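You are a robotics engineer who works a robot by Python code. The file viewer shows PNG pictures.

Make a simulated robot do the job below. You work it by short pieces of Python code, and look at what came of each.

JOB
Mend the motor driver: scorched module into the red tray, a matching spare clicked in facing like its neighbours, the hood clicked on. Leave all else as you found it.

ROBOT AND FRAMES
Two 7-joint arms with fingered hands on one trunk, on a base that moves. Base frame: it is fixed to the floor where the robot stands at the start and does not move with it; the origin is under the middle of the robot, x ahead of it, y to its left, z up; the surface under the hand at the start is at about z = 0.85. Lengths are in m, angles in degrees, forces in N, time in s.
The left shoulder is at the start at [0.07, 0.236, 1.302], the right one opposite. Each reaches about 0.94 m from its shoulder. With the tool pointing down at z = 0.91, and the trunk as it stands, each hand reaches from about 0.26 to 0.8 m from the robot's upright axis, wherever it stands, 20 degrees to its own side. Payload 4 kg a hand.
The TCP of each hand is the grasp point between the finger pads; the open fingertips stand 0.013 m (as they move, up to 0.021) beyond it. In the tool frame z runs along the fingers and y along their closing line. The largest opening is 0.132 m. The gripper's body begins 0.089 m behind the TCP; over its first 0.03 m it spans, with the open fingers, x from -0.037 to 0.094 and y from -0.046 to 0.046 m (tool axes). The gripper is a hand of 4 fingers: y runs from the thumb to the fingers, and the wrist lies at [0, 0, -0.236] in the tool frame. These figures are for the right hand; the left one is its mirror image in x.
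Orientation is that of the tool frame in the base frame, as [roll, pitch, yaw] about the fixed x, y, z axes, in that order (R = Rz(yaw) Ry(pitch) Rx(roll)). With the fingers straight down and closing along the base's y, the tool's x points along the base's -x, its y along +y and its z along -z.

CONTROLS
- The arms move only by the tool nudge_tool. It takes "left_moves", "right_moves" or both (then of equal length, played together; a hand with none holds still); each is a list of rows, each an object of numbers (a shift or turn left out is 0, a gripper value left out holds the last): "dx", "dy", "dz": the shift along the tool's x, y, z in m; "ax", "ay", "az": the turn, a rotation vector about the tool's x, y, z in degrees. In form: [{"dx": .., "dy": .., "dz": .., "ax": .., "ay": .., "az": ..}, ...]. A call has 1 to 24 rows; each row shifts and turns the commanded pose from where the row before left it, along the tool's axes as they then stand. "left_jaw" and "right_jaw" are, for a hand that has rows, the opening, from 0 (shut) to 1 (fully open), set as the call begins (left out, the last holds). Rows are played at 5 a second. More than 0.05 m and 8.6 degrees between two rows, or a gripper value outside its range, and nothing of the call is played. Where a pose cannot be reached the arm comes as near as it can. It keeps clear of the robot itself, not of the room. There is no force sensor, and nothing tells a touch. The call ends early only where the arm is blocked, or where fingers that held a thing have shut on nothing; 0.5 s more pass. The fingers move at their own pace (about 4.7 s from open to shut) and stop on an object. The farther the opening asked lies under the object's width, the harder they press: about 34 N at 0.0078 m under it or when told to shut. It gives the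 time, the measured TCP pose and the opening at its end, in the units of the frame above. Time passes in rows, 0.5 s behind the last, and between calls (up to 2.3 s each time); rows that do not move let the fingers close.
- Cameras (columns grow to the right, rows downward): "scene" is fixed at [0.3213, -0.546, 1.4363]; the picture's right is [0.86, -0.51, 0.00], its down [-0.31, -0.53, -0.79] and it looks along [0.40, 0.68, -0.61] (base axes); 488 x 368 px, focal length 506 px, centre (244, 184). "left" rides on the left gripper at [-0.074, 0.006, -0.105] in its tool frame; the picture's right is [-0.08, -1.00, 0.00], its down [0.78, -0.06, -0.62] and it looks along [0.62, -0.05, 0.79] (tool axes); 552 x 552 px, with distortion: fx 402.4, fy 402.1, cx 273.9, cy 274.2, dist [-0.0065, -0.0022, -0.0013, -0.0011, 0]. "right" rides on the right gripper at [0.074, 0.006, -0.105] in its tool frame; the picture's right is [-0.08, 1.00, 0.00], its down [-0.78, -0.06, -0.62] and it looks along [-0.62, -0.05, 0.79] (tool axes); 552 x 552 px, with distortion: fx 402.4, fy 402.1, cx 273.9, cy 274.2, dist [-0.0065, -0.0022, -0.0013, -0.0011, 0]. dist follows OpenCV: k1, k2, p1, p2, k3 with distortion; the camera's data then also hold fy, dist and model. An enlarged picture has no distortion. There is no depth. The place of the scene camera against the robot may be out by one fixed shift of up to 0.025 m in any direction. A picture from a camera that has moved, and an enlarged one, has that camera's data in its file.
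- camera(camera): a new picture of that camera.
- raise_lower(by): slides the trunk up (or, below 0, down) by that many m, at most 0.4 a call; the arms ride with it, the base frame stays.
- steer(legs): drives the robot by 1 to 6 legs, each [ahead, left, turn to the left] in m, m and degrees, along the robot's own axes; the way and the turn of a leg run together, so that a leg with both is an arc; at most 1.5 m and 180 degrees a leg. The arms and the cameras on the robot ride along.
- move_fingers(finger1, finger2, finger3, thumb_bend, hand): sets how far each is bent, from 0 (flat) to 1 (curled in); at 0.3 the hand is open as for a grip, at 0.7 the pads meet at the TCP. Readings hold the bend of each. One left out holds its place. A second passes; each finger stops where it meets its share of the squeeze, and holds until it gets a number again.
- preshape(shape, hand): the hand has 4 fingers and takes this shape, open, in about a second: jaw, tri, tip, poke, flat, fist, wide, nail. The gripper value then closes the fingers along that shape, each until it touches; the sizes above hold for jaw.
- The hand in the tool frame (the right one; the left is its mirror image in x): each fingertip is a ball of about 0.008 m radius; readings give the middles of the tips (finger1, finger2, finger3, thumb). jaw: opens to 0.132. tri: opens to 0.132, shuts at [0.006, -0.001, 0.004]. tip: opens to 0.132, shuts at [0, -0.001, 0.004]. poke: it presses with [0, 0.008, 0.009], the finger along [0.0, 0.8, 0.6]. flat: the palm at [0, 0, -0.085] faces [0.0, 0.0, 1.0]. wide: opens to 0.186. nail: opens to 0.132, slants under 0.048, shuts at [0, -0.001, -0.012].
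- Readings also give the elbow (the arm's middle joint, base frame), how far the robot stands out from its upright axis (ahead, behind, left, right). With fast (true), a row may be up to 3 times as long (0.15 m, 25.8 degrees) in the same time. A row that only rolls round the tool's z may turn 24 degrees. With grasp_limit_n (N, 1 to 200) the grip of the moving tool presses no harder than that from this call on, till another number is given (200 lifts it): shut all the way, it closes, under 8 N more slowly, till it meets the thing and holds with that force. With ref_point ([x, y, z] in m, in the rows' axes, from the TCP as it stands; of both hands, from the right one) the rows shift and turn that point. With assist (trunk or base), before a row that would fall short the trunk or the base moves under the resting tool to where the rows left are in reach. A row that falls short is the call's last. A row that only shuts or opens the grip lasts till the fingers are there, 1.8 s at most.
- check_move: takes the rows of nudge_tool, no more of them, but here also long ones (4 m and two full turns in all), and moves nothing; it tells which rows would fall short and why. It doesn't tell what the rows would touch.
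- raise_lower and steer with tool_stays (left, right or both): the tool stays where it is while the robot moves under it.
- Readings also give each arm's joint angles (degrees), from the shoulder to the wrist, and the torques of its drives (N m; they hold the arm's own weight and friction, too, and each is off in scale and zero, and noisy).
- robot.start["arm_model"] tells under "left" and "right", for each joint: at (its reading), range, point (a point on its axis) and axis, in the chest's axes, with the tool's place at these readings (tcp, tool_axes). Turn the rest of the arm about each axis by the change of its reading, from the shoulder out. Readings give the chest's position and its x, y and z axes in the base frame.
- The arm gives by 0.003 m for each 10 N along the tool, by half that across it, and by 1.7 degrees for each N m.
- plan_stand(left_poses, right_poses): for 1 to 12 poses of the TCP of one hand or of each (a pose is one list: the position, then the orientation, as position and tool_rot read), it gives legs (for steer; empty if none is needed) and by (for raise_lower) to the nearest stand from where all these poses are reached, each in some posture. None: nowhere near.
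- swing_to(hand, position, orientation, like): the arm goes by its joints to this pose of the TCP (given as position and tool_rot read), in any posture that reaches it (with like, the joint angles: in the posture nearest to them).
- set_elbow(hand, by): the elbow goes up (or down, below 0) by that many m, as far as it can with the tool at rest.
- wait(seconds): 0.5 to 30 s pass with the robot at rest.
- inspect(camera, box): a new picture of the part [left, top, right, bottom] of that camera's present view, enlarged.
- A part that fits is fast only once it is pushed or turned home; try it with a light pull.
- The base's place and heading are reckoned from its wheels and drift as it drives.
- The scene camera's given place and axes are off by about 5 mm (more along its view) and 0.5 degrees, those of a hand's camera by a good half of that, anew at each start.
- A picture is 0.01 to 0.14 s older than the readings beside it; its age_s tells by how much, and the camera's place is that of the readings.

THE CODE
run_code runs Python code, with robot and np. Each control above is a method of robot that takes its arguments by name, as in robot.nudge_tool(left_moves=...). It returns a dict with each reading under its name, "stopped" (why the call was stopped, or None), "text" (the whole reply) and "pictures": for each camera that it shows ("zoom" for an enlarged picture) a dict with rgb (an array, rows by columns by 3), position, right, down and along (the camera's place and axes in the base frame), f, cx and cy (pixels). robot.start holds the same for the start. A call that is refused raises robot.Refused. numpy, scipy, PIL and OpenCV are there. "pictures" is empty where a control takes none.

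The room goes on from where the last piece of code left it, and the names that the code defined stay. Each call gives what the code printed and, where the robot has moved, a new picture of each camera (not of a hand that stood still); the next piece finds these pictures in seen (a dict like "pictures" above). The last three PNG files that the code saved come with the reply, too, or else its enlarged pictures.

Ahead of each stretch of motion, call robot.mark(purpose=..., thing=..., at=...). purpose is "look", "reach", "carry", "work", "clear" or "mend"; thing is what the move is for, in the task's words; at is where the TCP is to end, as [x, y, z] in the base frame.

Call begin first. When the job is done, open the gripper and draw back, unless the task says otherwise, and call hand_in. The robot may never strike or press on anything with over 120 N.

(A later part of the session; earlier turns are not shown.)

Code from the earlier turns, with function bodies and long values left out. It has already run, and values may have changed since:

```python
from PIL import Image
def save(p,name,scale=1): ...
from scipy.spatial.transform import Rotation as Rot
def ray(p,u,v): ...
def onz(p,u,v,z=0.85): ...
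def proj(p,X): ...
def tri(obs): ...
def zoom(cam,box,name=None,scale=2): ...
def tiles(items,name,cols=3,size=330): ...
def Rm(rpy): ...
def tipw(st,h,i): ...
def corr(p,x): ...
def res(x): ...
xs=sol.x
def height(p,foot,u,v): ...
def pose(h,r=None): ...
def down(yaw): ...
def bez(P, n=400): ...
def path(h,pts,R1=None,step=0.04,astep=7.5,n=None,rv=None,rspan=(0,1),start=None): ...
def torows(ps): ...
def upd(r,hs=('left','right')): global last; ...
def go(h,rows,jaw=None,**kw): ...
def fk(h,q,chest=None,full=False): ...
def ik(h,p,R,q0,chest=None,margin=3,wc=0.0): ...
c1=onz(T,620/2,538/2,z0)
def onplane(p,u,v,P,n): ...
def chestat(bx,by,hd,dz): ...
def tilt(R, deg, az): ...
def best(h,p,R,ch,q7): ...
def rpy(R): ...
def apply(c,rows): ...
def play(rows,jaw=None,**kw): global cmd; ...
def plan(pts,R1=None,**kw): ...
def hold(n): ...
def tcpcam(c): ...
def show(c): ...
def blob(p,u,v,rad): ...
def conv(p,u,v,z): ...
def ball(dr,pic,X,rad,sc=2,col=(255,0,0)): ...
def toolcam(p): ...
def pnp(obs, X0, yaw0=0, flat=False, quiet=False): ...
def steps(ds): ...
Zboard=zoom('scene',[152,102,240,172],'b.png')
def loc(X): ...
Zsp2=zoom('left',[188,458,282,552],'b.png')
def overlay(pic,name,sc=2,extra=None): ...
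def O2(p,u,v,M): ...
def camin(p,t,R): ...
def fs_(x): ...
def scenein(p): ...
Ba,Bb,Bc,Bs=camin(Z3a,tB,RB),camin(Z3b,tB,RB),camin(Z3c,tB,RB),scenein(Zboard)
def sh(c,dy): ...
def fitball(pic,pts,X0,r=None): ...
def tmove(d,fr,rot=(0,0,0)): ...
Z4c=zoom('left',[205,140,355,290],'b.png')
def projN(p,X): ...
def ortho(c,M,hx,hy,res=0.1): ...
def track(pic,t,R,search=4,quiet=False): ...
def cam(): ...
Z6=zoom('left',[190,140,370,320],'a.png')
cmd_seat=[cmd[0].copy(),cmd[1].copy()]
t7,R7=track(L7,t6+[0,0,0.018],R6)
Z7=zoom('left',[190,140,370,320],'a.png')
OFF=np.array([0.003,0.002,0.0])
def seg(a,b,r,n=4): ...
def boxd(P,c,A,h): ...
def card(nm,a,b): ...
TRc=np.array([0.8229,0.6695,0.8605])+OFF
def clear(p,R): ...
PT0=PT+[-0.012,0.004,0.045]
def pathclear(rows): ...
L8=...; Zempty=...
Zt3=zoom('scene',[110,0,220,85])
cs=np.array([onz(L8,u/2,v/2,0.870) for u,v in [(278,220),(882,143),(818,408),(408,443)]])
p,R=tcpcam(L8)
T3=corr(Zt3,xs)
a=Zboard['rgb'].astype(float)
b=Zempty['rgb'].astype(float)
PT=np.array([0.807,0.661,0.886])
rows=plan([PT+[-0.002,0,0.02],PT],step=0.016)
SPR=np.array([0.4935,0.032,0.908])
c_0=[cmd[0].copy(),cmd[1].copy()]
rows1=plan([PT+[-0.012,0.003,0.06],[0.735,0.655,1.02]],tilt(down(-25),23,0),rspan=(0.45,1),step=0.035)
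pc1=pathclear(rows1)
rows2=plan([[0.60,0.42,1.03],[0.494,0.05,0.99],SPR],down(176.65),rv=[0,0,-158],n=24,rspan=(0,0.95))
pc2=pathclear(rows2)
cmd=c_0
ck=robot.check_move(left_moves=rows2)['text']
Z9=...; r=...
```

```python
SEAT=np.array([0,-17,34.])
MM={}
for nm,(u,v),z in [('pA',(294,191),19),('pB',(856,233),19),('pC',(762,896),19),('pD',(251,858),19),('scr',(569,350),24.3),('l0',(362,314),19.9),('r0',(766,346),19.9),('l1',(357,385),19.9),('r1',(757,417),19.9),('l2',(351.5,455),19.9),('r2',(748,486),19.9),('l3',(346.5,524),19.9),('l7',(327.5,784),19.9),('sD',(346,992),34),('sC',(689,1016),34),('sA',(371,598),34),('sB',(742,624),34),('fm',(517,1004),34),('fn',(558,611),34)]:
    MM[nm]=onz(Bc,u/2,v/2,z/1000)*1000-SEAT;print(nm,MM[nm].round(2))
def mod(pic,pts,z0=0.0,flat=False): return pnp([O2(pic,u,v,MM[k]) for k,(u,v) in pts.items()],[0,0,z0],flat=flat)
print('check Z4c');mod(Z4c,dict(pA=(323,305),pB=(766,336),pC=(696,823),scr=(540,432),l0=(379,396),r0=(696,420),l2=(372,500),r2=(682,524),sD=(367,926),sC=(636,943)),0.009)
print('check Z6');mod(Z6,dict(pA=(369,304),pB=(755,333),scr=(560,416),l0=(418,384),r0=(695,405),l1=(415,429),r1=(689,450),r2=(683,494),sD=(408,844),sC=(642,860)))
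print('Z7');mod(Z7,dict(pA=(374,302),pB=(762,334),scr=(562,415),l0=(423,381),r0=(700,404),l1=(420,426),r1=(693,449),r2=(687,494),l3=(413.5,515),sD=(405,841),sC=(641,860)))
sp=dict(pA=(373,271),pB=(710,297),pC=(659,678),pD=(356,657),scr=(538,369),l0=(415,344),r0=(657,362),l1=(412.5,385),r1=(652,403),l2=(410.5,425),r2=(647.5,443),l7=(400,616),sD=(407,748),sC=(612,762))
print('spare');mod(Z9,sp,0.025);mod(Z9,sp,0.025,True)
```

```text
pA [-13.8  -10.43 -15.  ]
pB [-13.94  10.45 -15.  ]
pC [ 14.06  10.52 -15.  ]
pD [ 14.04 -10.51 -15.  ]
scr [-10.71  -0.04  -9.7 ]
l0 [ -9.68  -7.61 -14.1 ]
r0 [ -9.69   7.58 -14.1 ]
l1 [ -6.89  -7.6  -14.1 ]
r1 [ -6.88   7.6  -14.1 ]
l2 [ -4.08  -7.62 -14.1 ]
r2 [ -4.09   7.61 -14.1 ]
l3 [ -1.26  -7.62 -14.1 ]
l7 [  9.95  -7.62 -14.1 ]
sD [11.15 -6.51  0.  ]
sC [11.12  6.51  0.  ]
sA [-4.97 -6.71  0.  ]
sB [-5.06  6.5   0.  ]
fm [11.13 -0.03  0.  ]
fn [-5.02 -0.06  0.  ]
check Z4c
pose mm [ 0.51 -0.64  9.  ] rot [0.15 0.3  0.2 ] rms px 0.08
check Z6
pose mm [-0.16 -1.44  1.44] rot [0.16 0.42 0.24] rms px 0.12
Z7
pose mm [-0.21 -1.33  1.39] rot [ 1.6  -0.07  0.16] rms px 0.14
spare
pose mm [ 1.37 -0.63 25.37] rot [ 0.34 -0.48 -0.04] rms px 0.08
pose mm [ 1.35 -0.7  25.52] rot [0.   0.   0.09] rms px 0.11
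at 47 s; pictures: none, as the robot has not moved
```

```python
r=play(tmove([0.8,0.75,22.9],[0.22,0.33,0.27,0.13,0.05]));print(r['left_fingertips'])
Z10=zoom('left',[190,140,370,320],'a.png');show(Z10)
```

```text
stopped: None clock 48.8 base [0.1009, 0.1021, -0.1] chest [0.1035, 0.0982, 1.3019]
left [0.492, 0.0337, 0.8846] [179.9, -0.1, 176.5] open 0.0191 q [101.9, -6.3, -121.6, 102.5, -55.5, 4.7, -76.5] tau [18.79, 2.22, 6.79, -1.01, 0.07, 0.0, 0.16] elbow [0.5096, 0.2715, 1.3546]
   cmd [0.4927 0.0328 0.8851] [180.     0.   176.65]
[[-0.0229, 0.1034, -0.0125], [0.0006, 0.0182, 0.0055], [0.023, 0.1029, -0.0115], [0.0005, -0.02, 0.0045]]
tcp by cam [0.494  0.0341 0.8857] [179.86  -0.25 176.44] minus cmd [0.0013 0.0013 0.0006]
at 49 s; pictures: scene, left, a.png
```

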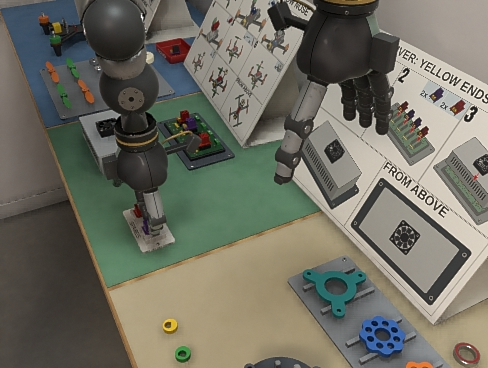

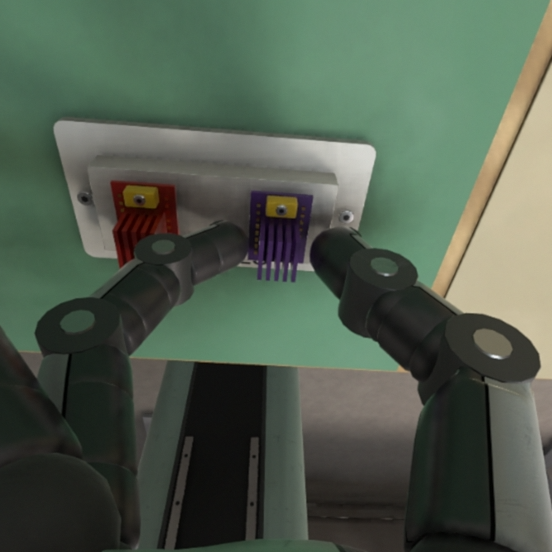

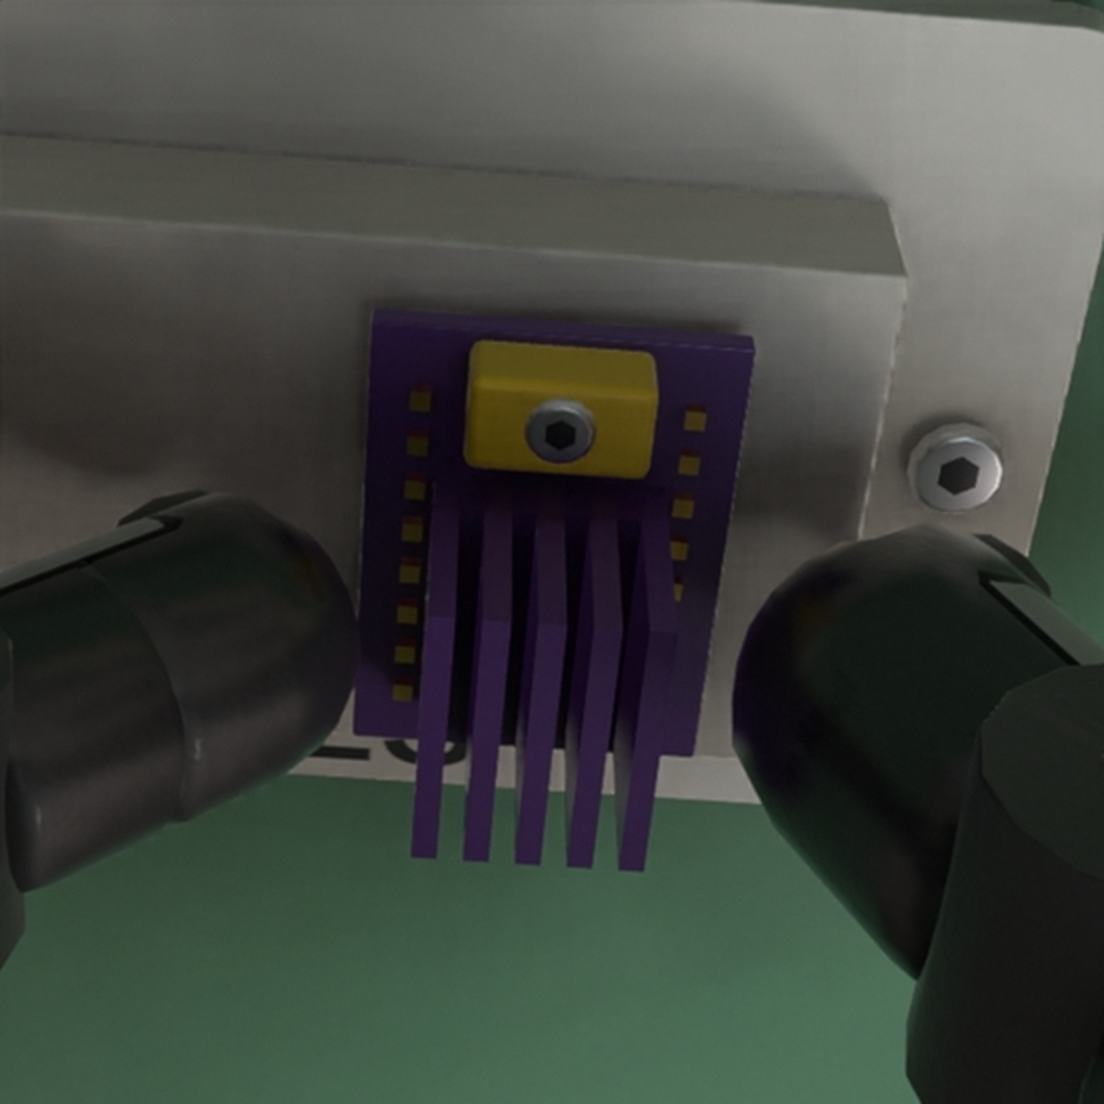

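```python
tm,Rmod=mod(Z10,dict(pA=(371,322),pB=(756,351),pC=(694,755),pD=(353,734),scr=(560,435),l0=(420.5,402),r0=(695,421),l1=(417.5,447),r1=(689,465),l2=(414.5,490),r2=(682.5,509),l7=(402.5,693),sD=(411,857),sC=(644,872)))
if abs(tm[1]*1000+1.4)<0.7 and 1.0<tm[2]*1000<3.3:
    r=play(hold(3),jaw=0.0,grasp_limit_n=25);print(r['left_fingertips'])
    Z11=zoom('left',[190,140,370,320],'a.png');show(Z11)
```

```text
pose mm [ 1.35 -1.64  1.97] rot [ 0.26 -0.74 -0.1 ] rms px 0.13
stopped: None clock 50.5 base [0.1009, 0.1021, -0.1] chest [0.1034, 0.0981, 1.3019]
left [0.4921, 0.0336, 0.8848] [-180.0, -0.2, 176.5] open 0.0083 q [101.9, -6.3, -121.6, 102.5, -55.5, 4.7, -76.5] tau [18.3, 1.9, 6.63, -0.87, 0.07, -0.11, 0.21] elbow [0.5096, 0.2715, 1.3546]
   cmd [0.4927 0.0328 0.8851] [180.     0.   176.65]
[[-0.0231, 0.0864, 0.0004], [0.0, 0.0119, 0.0056], [0.023, 0.085, -0.0002], [0.0009, -0.0122, 0.003]]
tcp by cam [0.4942 0.034  0.886 ] [179.87  -0.24 176.45] minus cmd [0.0014 0.0012 0.0009]
at 50 s; pictures: scene, left, a.png
```

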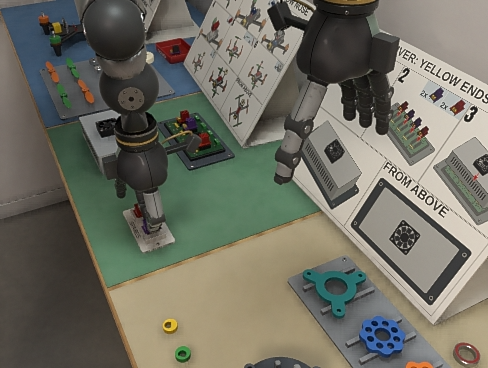

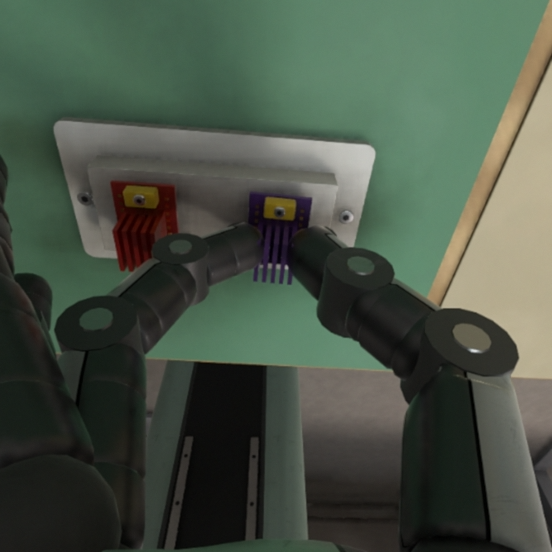

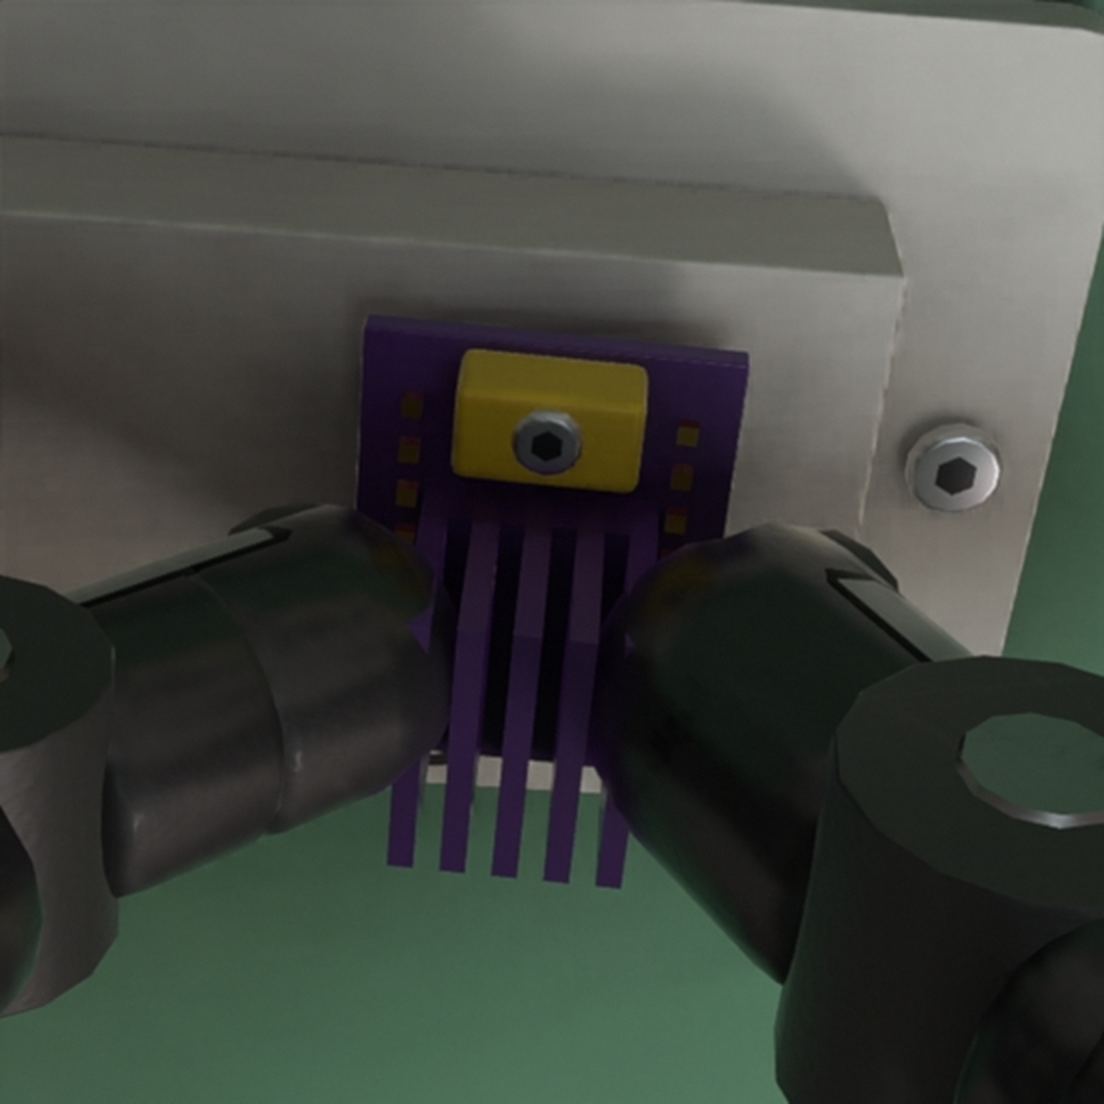

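```python
mod(Z11,dict(pA=(364,327),pB=(749,368),scr=(546,446),l0=(412,407),r0=(688,435),l1=(409,452),r1=(681.5,479),l2=(406.5,495),r2=(675,523),sD=(387,865),sC=(621,889)))
robot.mark(purpose='carry',thing='purple spare module',at=list(cmd_seat[0]))
r=play(tmove([0,0,-1],[3,4,6,10,12]));print(r['left_fingertips'])
Z12=zoom('left',[215,175,345,305],'a.png');show(Z12);zoom('scene',[110,180,205,256],'b.png')
```

```text
pose mm [ 1.49 -0.32  0.88] rot [ 3.63 -1.3   0.06] rms px 0.16
stopped: None clock 51.9 base [0.1009, 0.1021, -0.1] chest [0.1032, 0.0982, 1.3019]
left [0.492, 0.0328, 0.9192] [-180.0, -0.2, 176.5] open 0.0083 q [105.6, -4.8, -118.3, 105.2, -57.7, 7.5, -75.2] tau [18.19, 2.44, 6.76, -1.42, 0.05, 0.0, 0.19] elbow [0.5034, 0.2779, 1.3818]
   cmd [0.4927 0.0328 0.9201] [180.     0.   176.65]
[[-0.0226, 0.0788, 0.0037], [0.0, 0.0119, 0.0056], [0.023, 0.0783, 0.0034], [0.0009, -0.0122, 0.003]]
tcp by cam [0.4945 0.0336 0.92  ] [179.79   0.02 176.48] minus cmd [ 0.0018  0.0008 -0.0001]
at 52 s; pictures: scene, left, a.png, b.png
```

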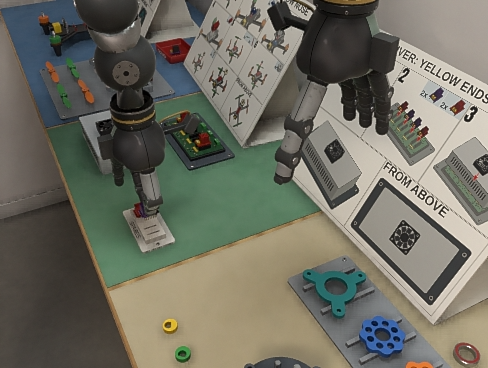

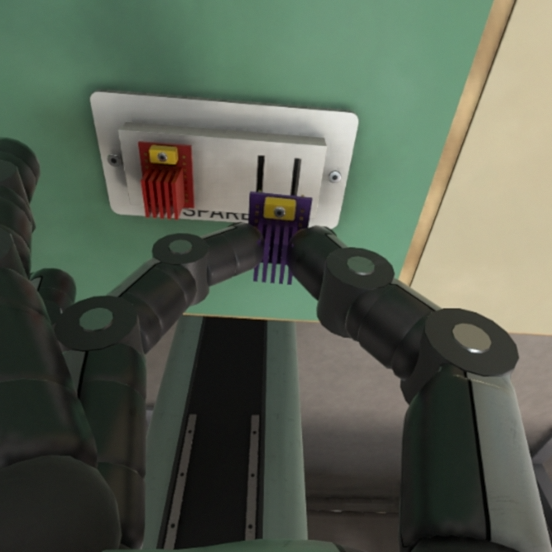

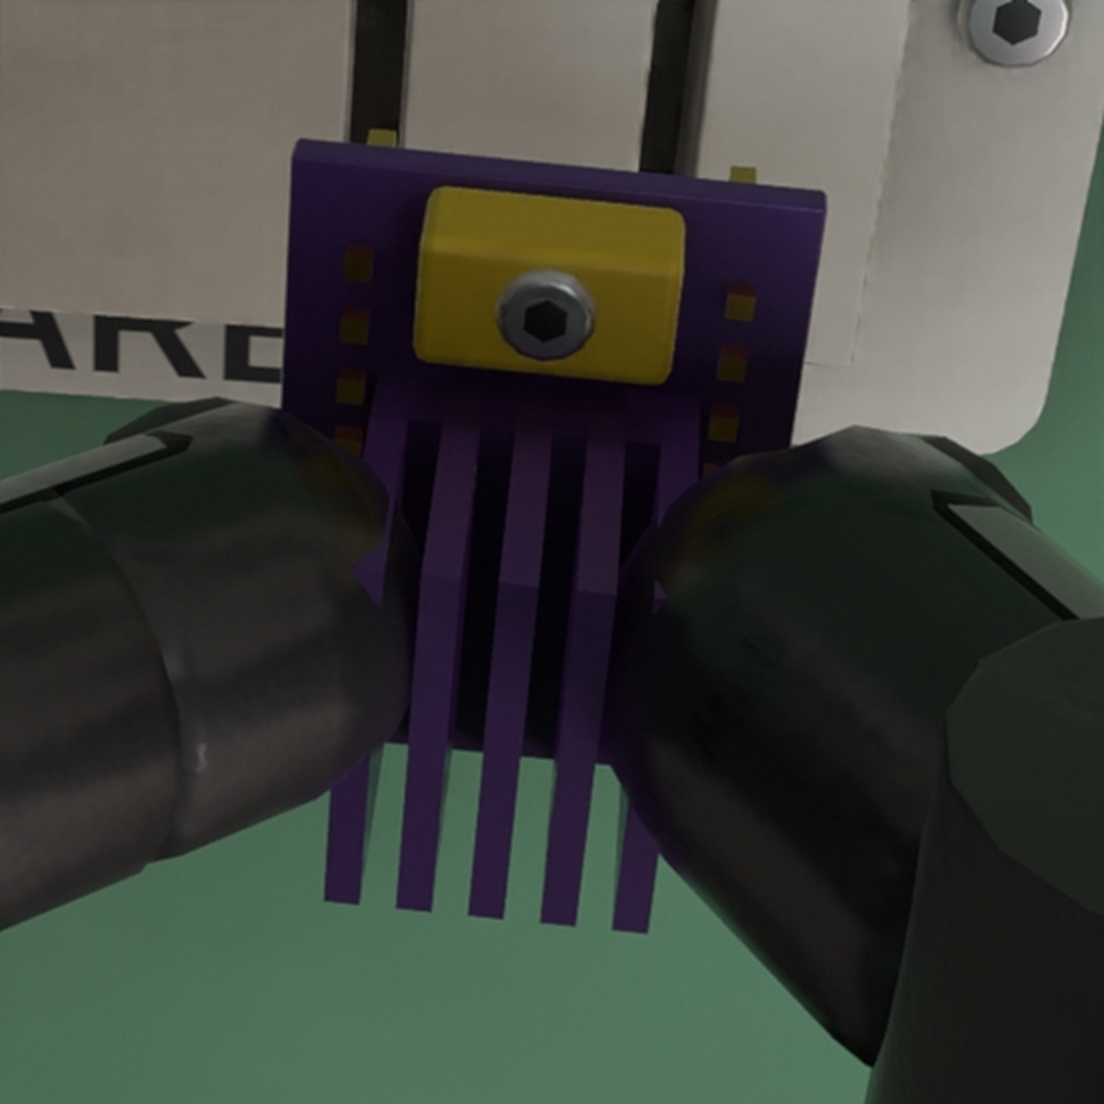

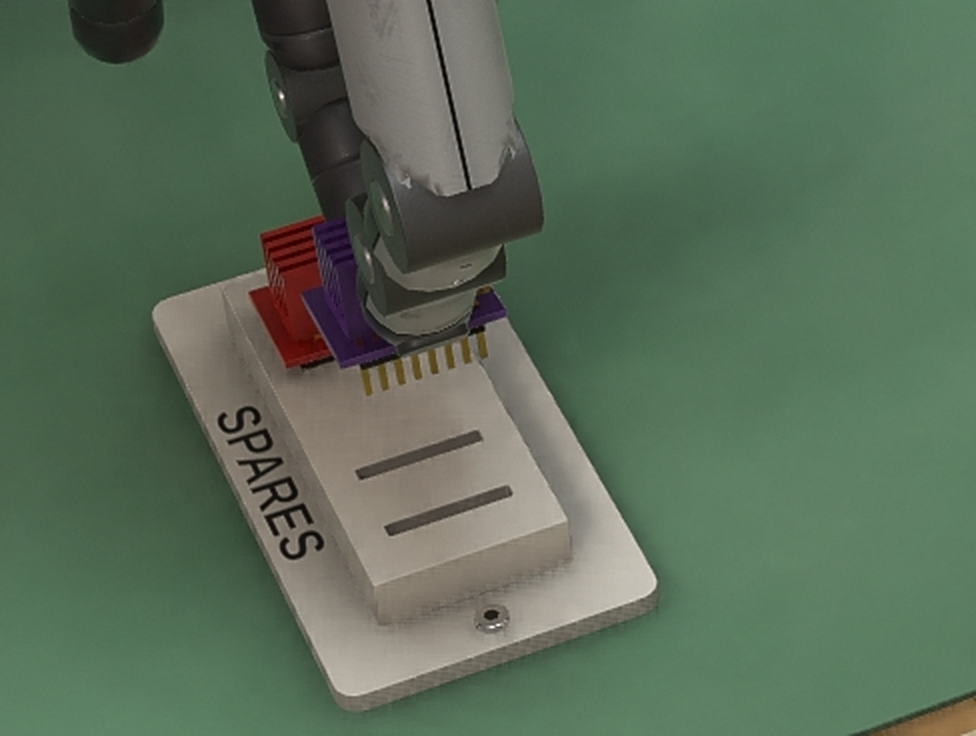

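```python
p12=dict(pA=(293,156),pB=(826,211),scr=(545,321),l0=(359,267),r0=(741,306),l1=(354.5,330),r1=(732,368),l2=(350.5,390),r2=(723,429),sD=(324,901),sC=(648,934),fm=(486,917),fn=(520,584))
tm,Rmod=mod(Z12,p12)
cm=camin(Z12,tm,Rmod)
for u,v in [(382,129),(743,167)]: print('pin tip',onplane(cm,u/2,v/2,np.array([-0.0103,0,0]),np.array([1.,0,0]))*1000)
c7=[cmd_seat[0]+[0,0,0.018],cmd_seat[1]]
Bw=(c7[0]+c7[1]@t7,c7[1]@R7)
def seatpose(Bw,tm,Rmod,h):
    R=Bw[1]@Rmod.T;return [Bw[0]+Bw[1]@((SEAT+[0,0,h])/1000)-R@tm,R]
tp_,tR=seatpose(Bw,tm,Rmod,16);print(tp_,rpy(tR))
rows=plan([[0.50,0.04,0.975],[tp_[0],tp_[1],0.975],tp_],tR,rv=[0,0,180],n=24,rspan=(0,0.985))
print(max(np.linalg.norm([r['ax'],r['ay'],r['az']]) for r in rows))
c=cmd
for r_ in rows: c=apply(c,[r_]);print(c[0],np.round(rpy(c[1])[2]),clear(*c))
print(robot.check_move(left_moves=rows)['text'])
```

```text
pose mm [ 1.39 -0.41  0.89] rot [ 3.23 -0.49  0.31] rms px 0.11
pin tip [-10.3     -7.6115 -24.9718]
pin tip [-10.3      7.6138 -24.8854]
[0.6747 0.2412 0.9076] [np.float64(177.03268583608033), np.float64(-0.5686327753183574), np.float64(-3.145225910823555)]
8.316348825759354
[0.4933 0.0333 0.924 ] 179.0 (0.0590204644959933, 'bench')
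[0.4949 0.0349 0.9357] -175.0 (0.07076354842938948, 'bench')
[0.4986 0.0389 0.9505] -167.0 (0.08566216771538826, 'bench')
[0.5064 0.0477 0.9609] -158.0 (0.0960365630235489, 'bench')
[0.5162 0.0589 0.9665] -150.0 (0.101701227274834, 'bench')
[0.5265 0.0706 0.9696] -142.0 (0.10467264049360903, 'bench')
[0.5368 0.0825 0.9717] -133.0 (0.10659864483365333, 'bench')
[0.5472 0.0944 0.9731] -125.0 (0.10791848312878483, 'bench')
[0.5576 0.1064 0.974 ] -117.0 (0.10881270997927683, 'bench')
[0.568  0.1184 0.9746] -109.0 (0.1094210380098184, 'bench')
[0.5785 0.1304 0.9749] -100.0 (0.10981508399890327, 'bench')
[0.5889 0.1424 0.975 ] -92.0 (0.1100481285816598, 'bench')
[0.5993 0.1544 0.9748] -84.0 (0.10984869151493915, 'bench')
[0.6097 0.1664 0.9744] -75.0 (0.10927652615591932, 'bench')
[0.6201 0.1784 0.9735] -67.0 (0.10830819642105916, 'bench')
[0.6305 0.1903 0.9722] -59.0 (0.10684311201601482, 'bench')
[0.6409 0.2022 0.9702] -50.0 (0.10470573617635726, 'bench')
[0.6511 0.214  0.9672] -42.0 (0.10160222080783543, 'bench')
[0.661  0.2254 0.9624] -34.0 (0.0965804379123355, 'bench')
[0.6696 0.2353 0.9535] -25.0 (0.08755078744307476, 'bench')
[0.6739 0.2403 0.9393] -17.0 (0.07323224639119197, 'bench')
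[0.6747 0.2412 0.9235] -9.0 (0.0572921458434138, 'bench')
[0.6747 0.2412 0.9115] -3.0 (0.045304474192371935, 'bench')
[0.6747 0.2412 0.9076] -3.0 (0.04133093915269037, 'bench')
every row is in reach
left fingertips at the last pose, as now bent (base frame): [[0.647, 0.163, 0.907], [0.674, 0.229, 0.903], [0.693, 0.162, 0.909], [0.675, 0.253, 0.904]]
at 52 s; pictures: scene
```

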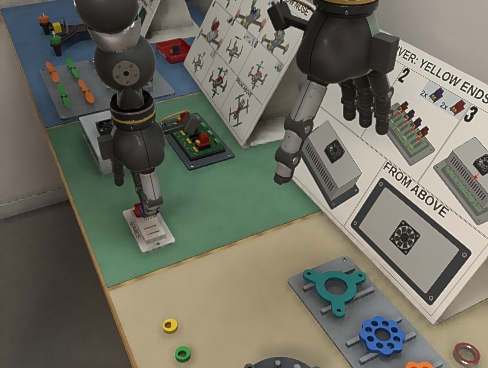

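```python
r=play(rows);print(r['left_fingertips'])
def guessB(): return cmd[1].T@(Bw[0]-cmd[0]),cmd[1].T@Bw[1]
L13=cam();show(L13);t13,R13=track(L13,*guessB())
Z13=zoom('left',[215,175,345,305],'a.png');Z13b=zoom('left',[232,130,332,230],'b.png');zoom('scene',[150,85,245,170],'c.png')
```

```text
stopped: None clock 57.2 base [0.1009, 0.1021, -0.1] chest [0.1043, 0.0988, 1.3004]
left [0.6748, 0.242, 0.9071] [177.1, -0.6, -3.4] open 0.0083 q [93.5, 26.6, -110.4, 85.8, -68.6, 5.4, 56.3] tau [22.69, -0.98, 8.29, -0.63, 0.19, 0.05, 0.26] elbow [0.4929, 0.465, 1.3093]
   cmd [0.6747 0.2412 0.9076] [177.03  -0.57  -3.15]
[[-0.0226, 0.0788, 0.0037], [0.0, 0.0119, 0.0056], [0.0231, 0.0766, 0.0027], [0.0009, -0.0122, 0.003]]
tcp by cam [0.6749 0.2432 0.9072] [177.01  -0.64  -3.29] minus cmd [ 0.0002  0.002  -0.0004]
board [  1.34 -17.82  49.5 ] [ 3.17 -0.76  0.07] n 18 rms 0.11 seat top (0,-17,34) in tool [ 1.76  1.04 16.5 ]
at 57 s; pictures: scene, left, a.png, b.png, c.png
```

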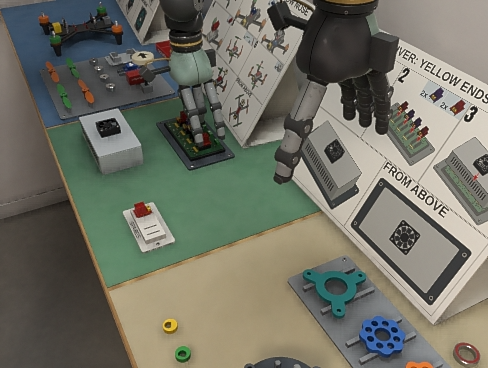

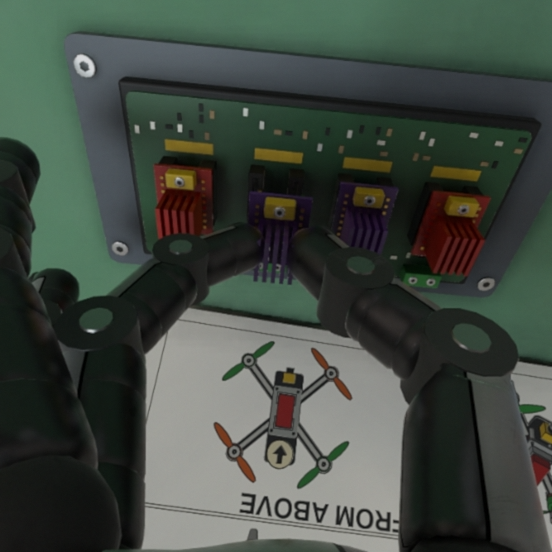

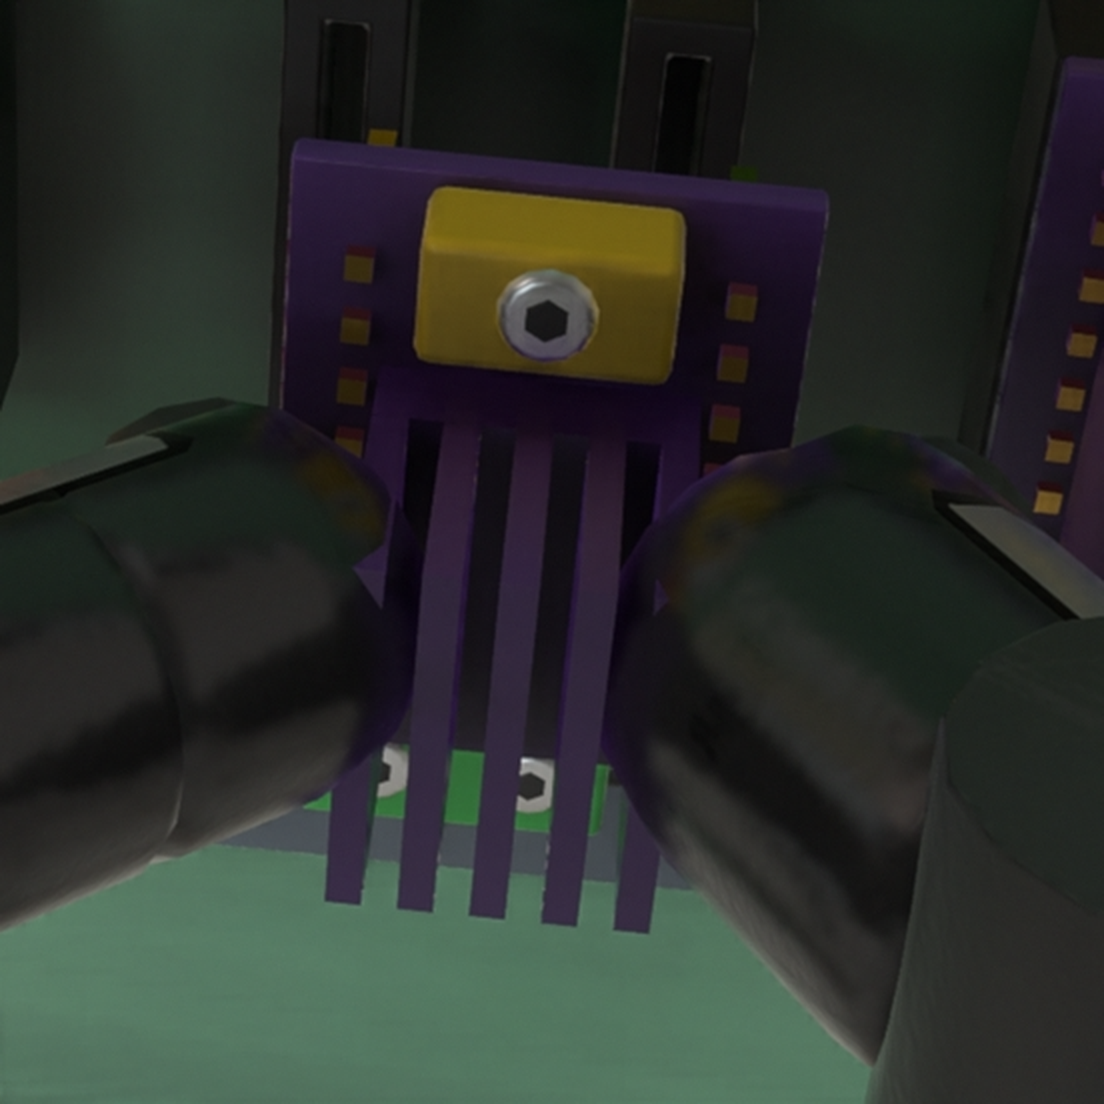

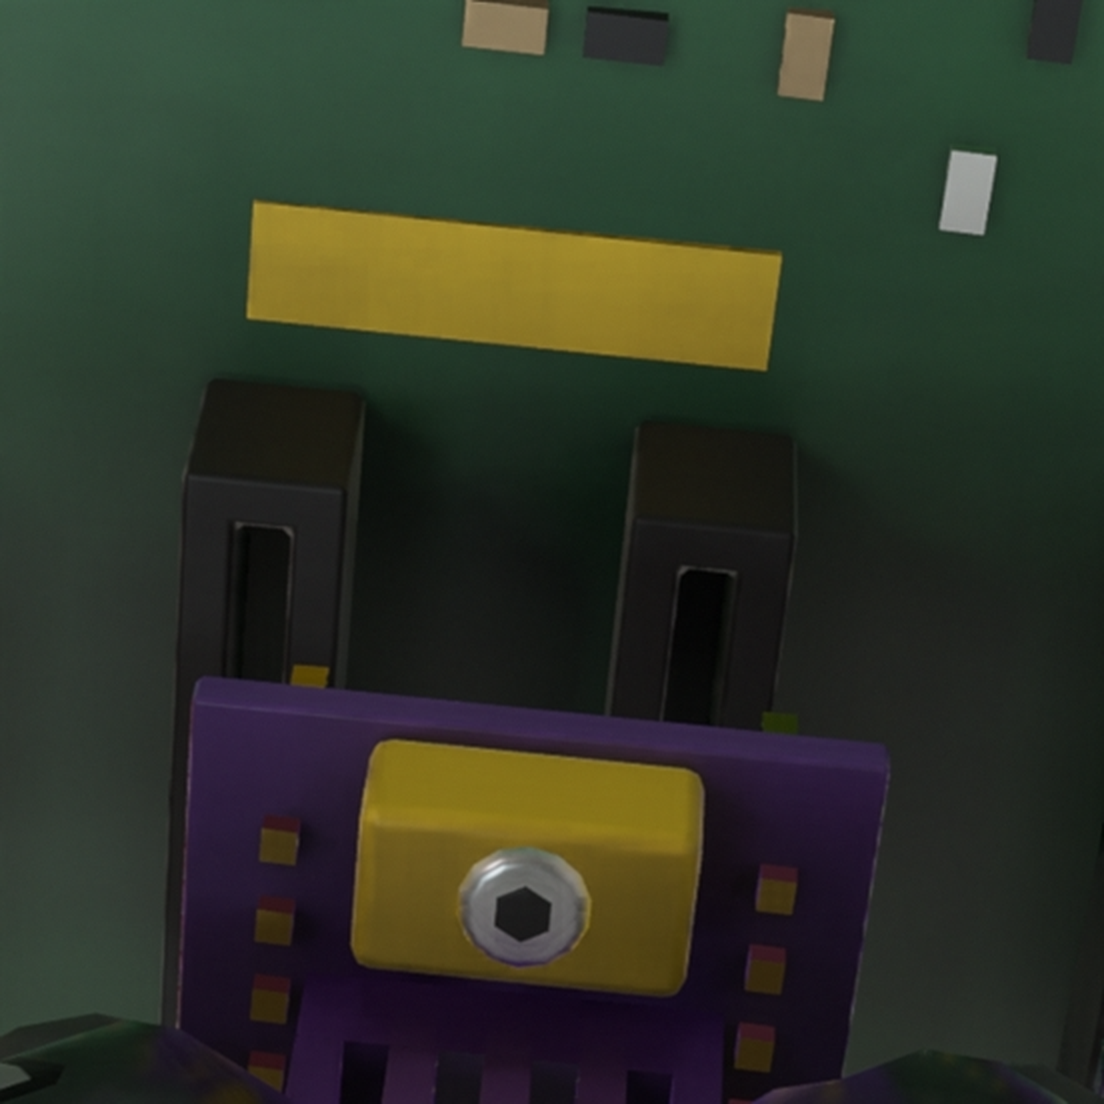

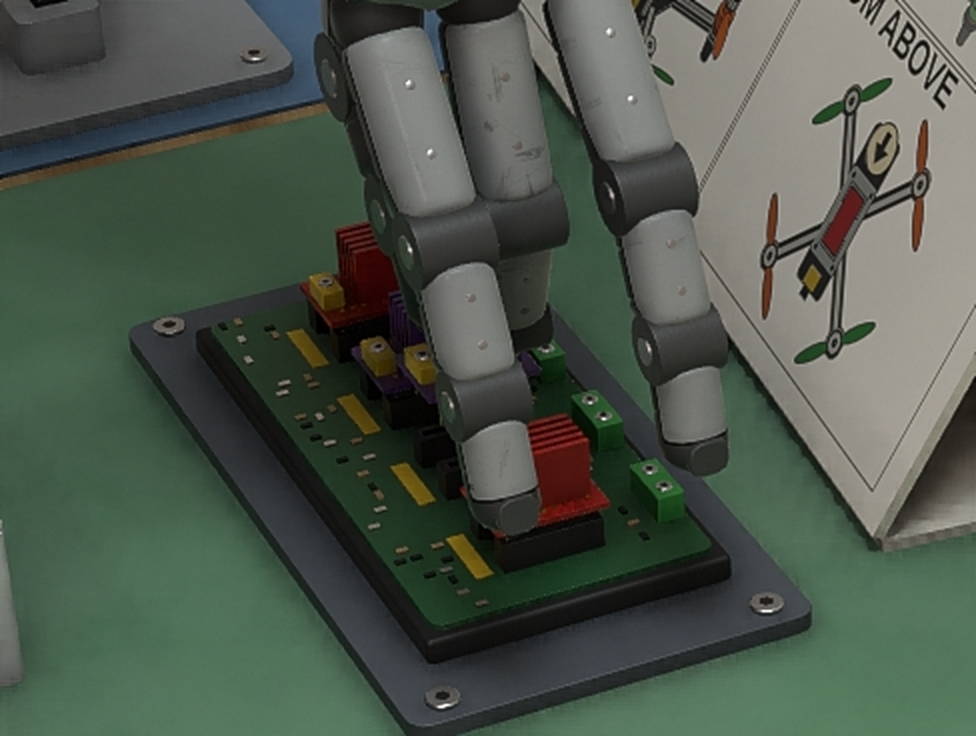

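```python
tm=tm+np.array([0,-0.00003,0])
def err(t,R):
    e=R.T@(tm+Rmod@np.array([0,0,-0.025])-t)*1000-SEAT+[0,0,25]
    a=np.degrees(Rot.from_matrix(R.T@Rmod).as_rotvec());print('pin offset from seat (board mm)',e.round(2),'rot',a.round(2));return e,a
e,a=err(t13,R13)
cb=camin(Z13b,t13,R13)
for u,v in [(232,521),(295,526),(678,566),(738,572),(186,477),(343,490)]: print((onz(cb,u/2,v/2,0.015)*1000-SEAT).round(2))
def bmove(R,ds): return [dict(zip(('dx','dy','dz'),[round(float(v),6) for v in R@np.array(d,float)/1000])) for d in ds]
D=np.array([-e[0],-e[1],7.8-e[2]])
r=play(bmove(R13,[D*[0.6,0.6,0.3],D*[0.4,0.4,0.4],D*[0,0,0.3]]))
L14=cam();show(L14);t14,R14=track(L14,t13-R13@D/1000,R13);e,a=err(t14,R14);Z14=zoom('left',[232,140,332,240],'a.png')
```

```text
pin offset from seat (board mm) [-0.46  2.36 15.49] rot [ 0.06 -0.28 -0.23]
[-10.98  -8.66 -19.  ]
[-11.03  -6.52 -19.  ]
[-10.95   6.53 -19.  ]
[-10.94   8.58 -19.  ]
[-12.41 -10.28 -19.  ]
[-12.5   -4.98 -19.  ]
stopped: None clock 59.0 base [0.1009, 0.1021, -0.1] chest [0.1043, 0.0987, 1.3004]
left [0.6748, 0.238, 0.9007] [177.1, -0.6, -3.1] open 0.0083 q [92.7, 25.8, -110.4, 84.9, -68.1, 5.0, 56.3] tau [22.53, 0.6, 8.35, -0.49, 0.25, -0.12, 0.26] elbow [0.4926, 0.4598, 1.3052]
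   cmd [0.675  0.2389 0.8999] [177.03  -0.57  -3.15]
tcp by cam [0.6754 0.2389 0.9   ] [176.98  -0.5   -3.31] minus cmd [0.0004 0.0001 0.0001]
board [  0.77 -21.67  42.01] [ 3.08 -0.71  0.14] n 18 rms 0.13 seat top (0,-17,34) in tool [ 1.14 -2.86  8.98]
pin offset from seat (board mm) [ 0.25 -1.92  8.21] rot [ 0.15 -0.23 -0.16]
at 59 s; pictures: scene, left, a.png
```

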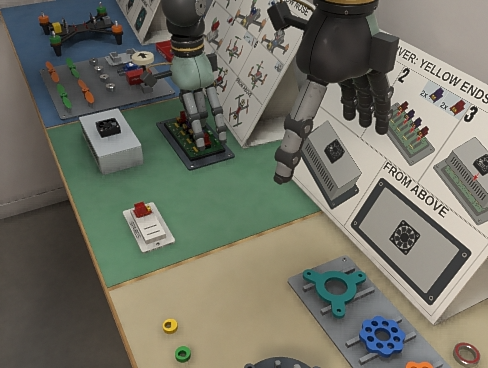

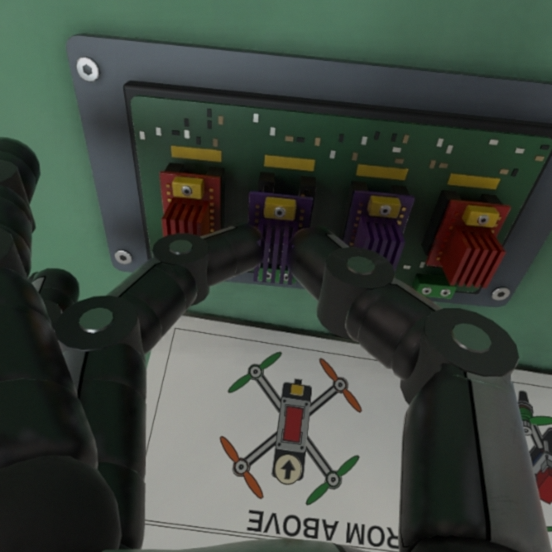

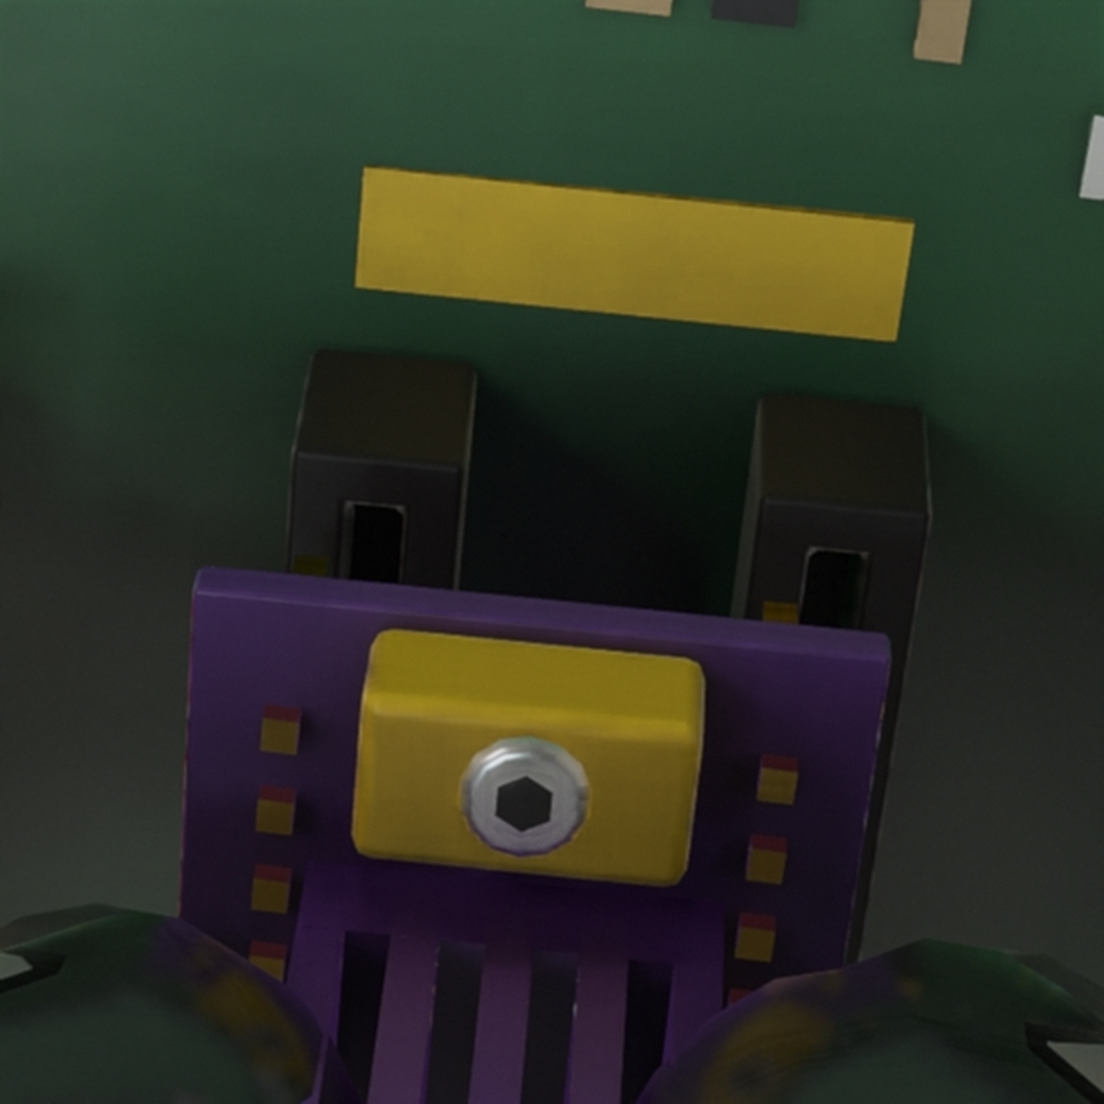

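```python
D=np.array([-0.2,1.7,-1.0])
r=play(bmove(R14,[D*0.6,D*0.4]))
L15=cam();show(L15);t15,R15=track(L15,t14-R14@D/1000,R14);e,a=err(t15,R15);Z15=zoom('left',[232,140,332,240],'a.png')
```

```text
stopped: None clock 59.7 base [0.1009, 0.1021, -0.1] chest [0.1043, 0.0989, 1.3004]
left [0.6746, 0.239, 0.8975] [177.1, -0.6, -3.1] open 0.0082 q [92.6, 26.0, -110.5, 85.0, -68.1, 4.9, 56.2] tau [22.17, -0.06, 8.1, 0.01, 0.46, 0.02, 0.26] elbow [0.4926, 0.463, 1.3056]
   cmd [0.6749 0.2406 0.8989] [177.03  -0.57  -3.15]
tcp by cam [0.6744 0.2391 0.9001] [177.02  -0.54  -3.34] minus cmd [-0.0005 -0.0015  0.0013]
board [  1.14 -20.15  41.08] [ 3.07 -0.71  0.14] n 18 rms 0.14 seat top (0,-17,34) in tool [ 1.52 -1.35  8.05]
pin offset from seat (board mm) [-0.11 -0.46  7.19] rot [ 0.16 -0.22 -0.17]
at 60 s; pictures: scene, a.png
```

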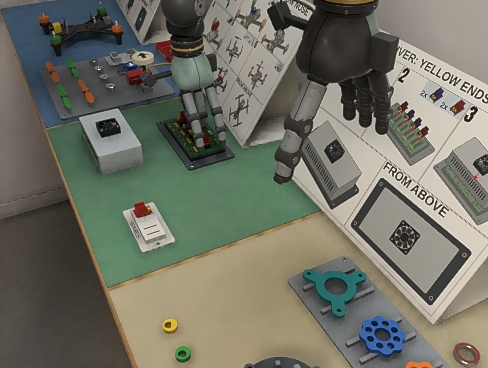

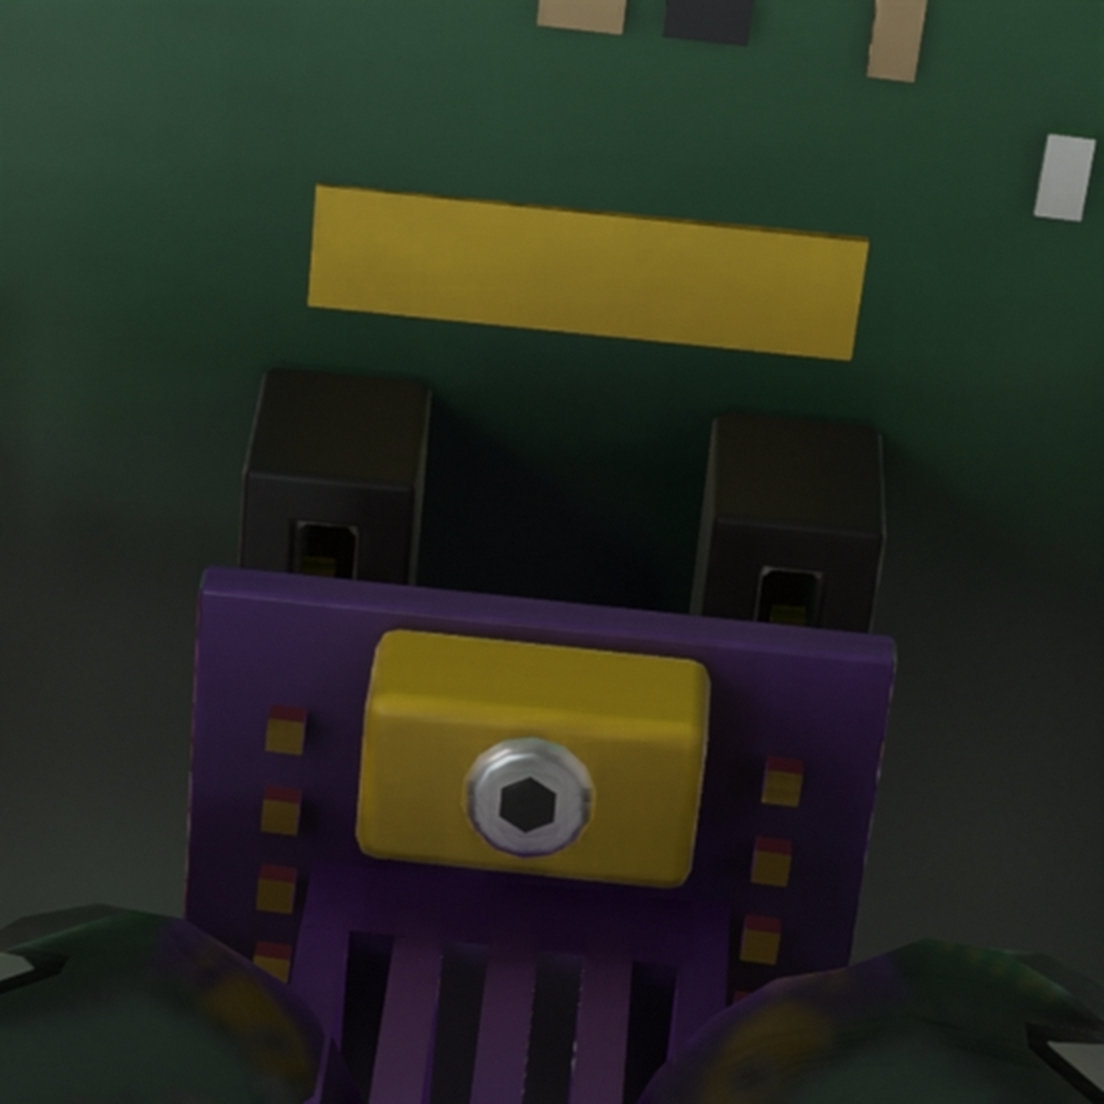

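```python
tm=tm+np.array([0,-0.00013,0])
robot.mark(purpose='work',thing='purple spare module',at=list(cmd[0]-[0,0,0.0072]))
D=np.array([0.05,0.2,-4.0])
r=play(bmove(R15,[[0.05,0.2,-1.0],[0,0,-1.5],[0,0,-1.5]]))
L16=cam();show(L16);t16,R16=track(L16,t15-R15@D/1000,R15);e,a=err(t16,R16);Z16=zoom('left',[205,155,355,305],'a.png')
```

```text
stopped: None clock 60.7 base [0.1009, 0.1021, -0.1] chest [0.1038, 0.0987, 1.3005]
left [0.6735, 0.2398, 0.896] [177.2, -0.6, -3.3] open 0.0083 q [92.3, 26.0, -110.6, 84.8, -67.8, 4.8, 55.9] tau [20.26, 0.29, 6.81, -0.18, 0.29, -0.12, 0.26] elbow [0.4949, 0.4621, 1.3028]
   cmd [0.675  0.2408 0.8949] [177.03  -0.57  -3.15]
tcp by cam [0.6745 0.2405 0.8968] [177.03  -0.66  -3.4 ] minus cmd [-0.0005 -0.0003  0.0019]
board [  1.19 -19.69  38.56] [ 3.16 -0.76  0.11] n 16 rms 0.12 seat top (0,-17,34) in tool [ 1.6  -0.84  5.55]
pin offset from seat (board mm) [-0.15  0.02  4.67] rot [ 0.07 -0.27 -0.19]
at 61 s; pictures: scene, a.png
```

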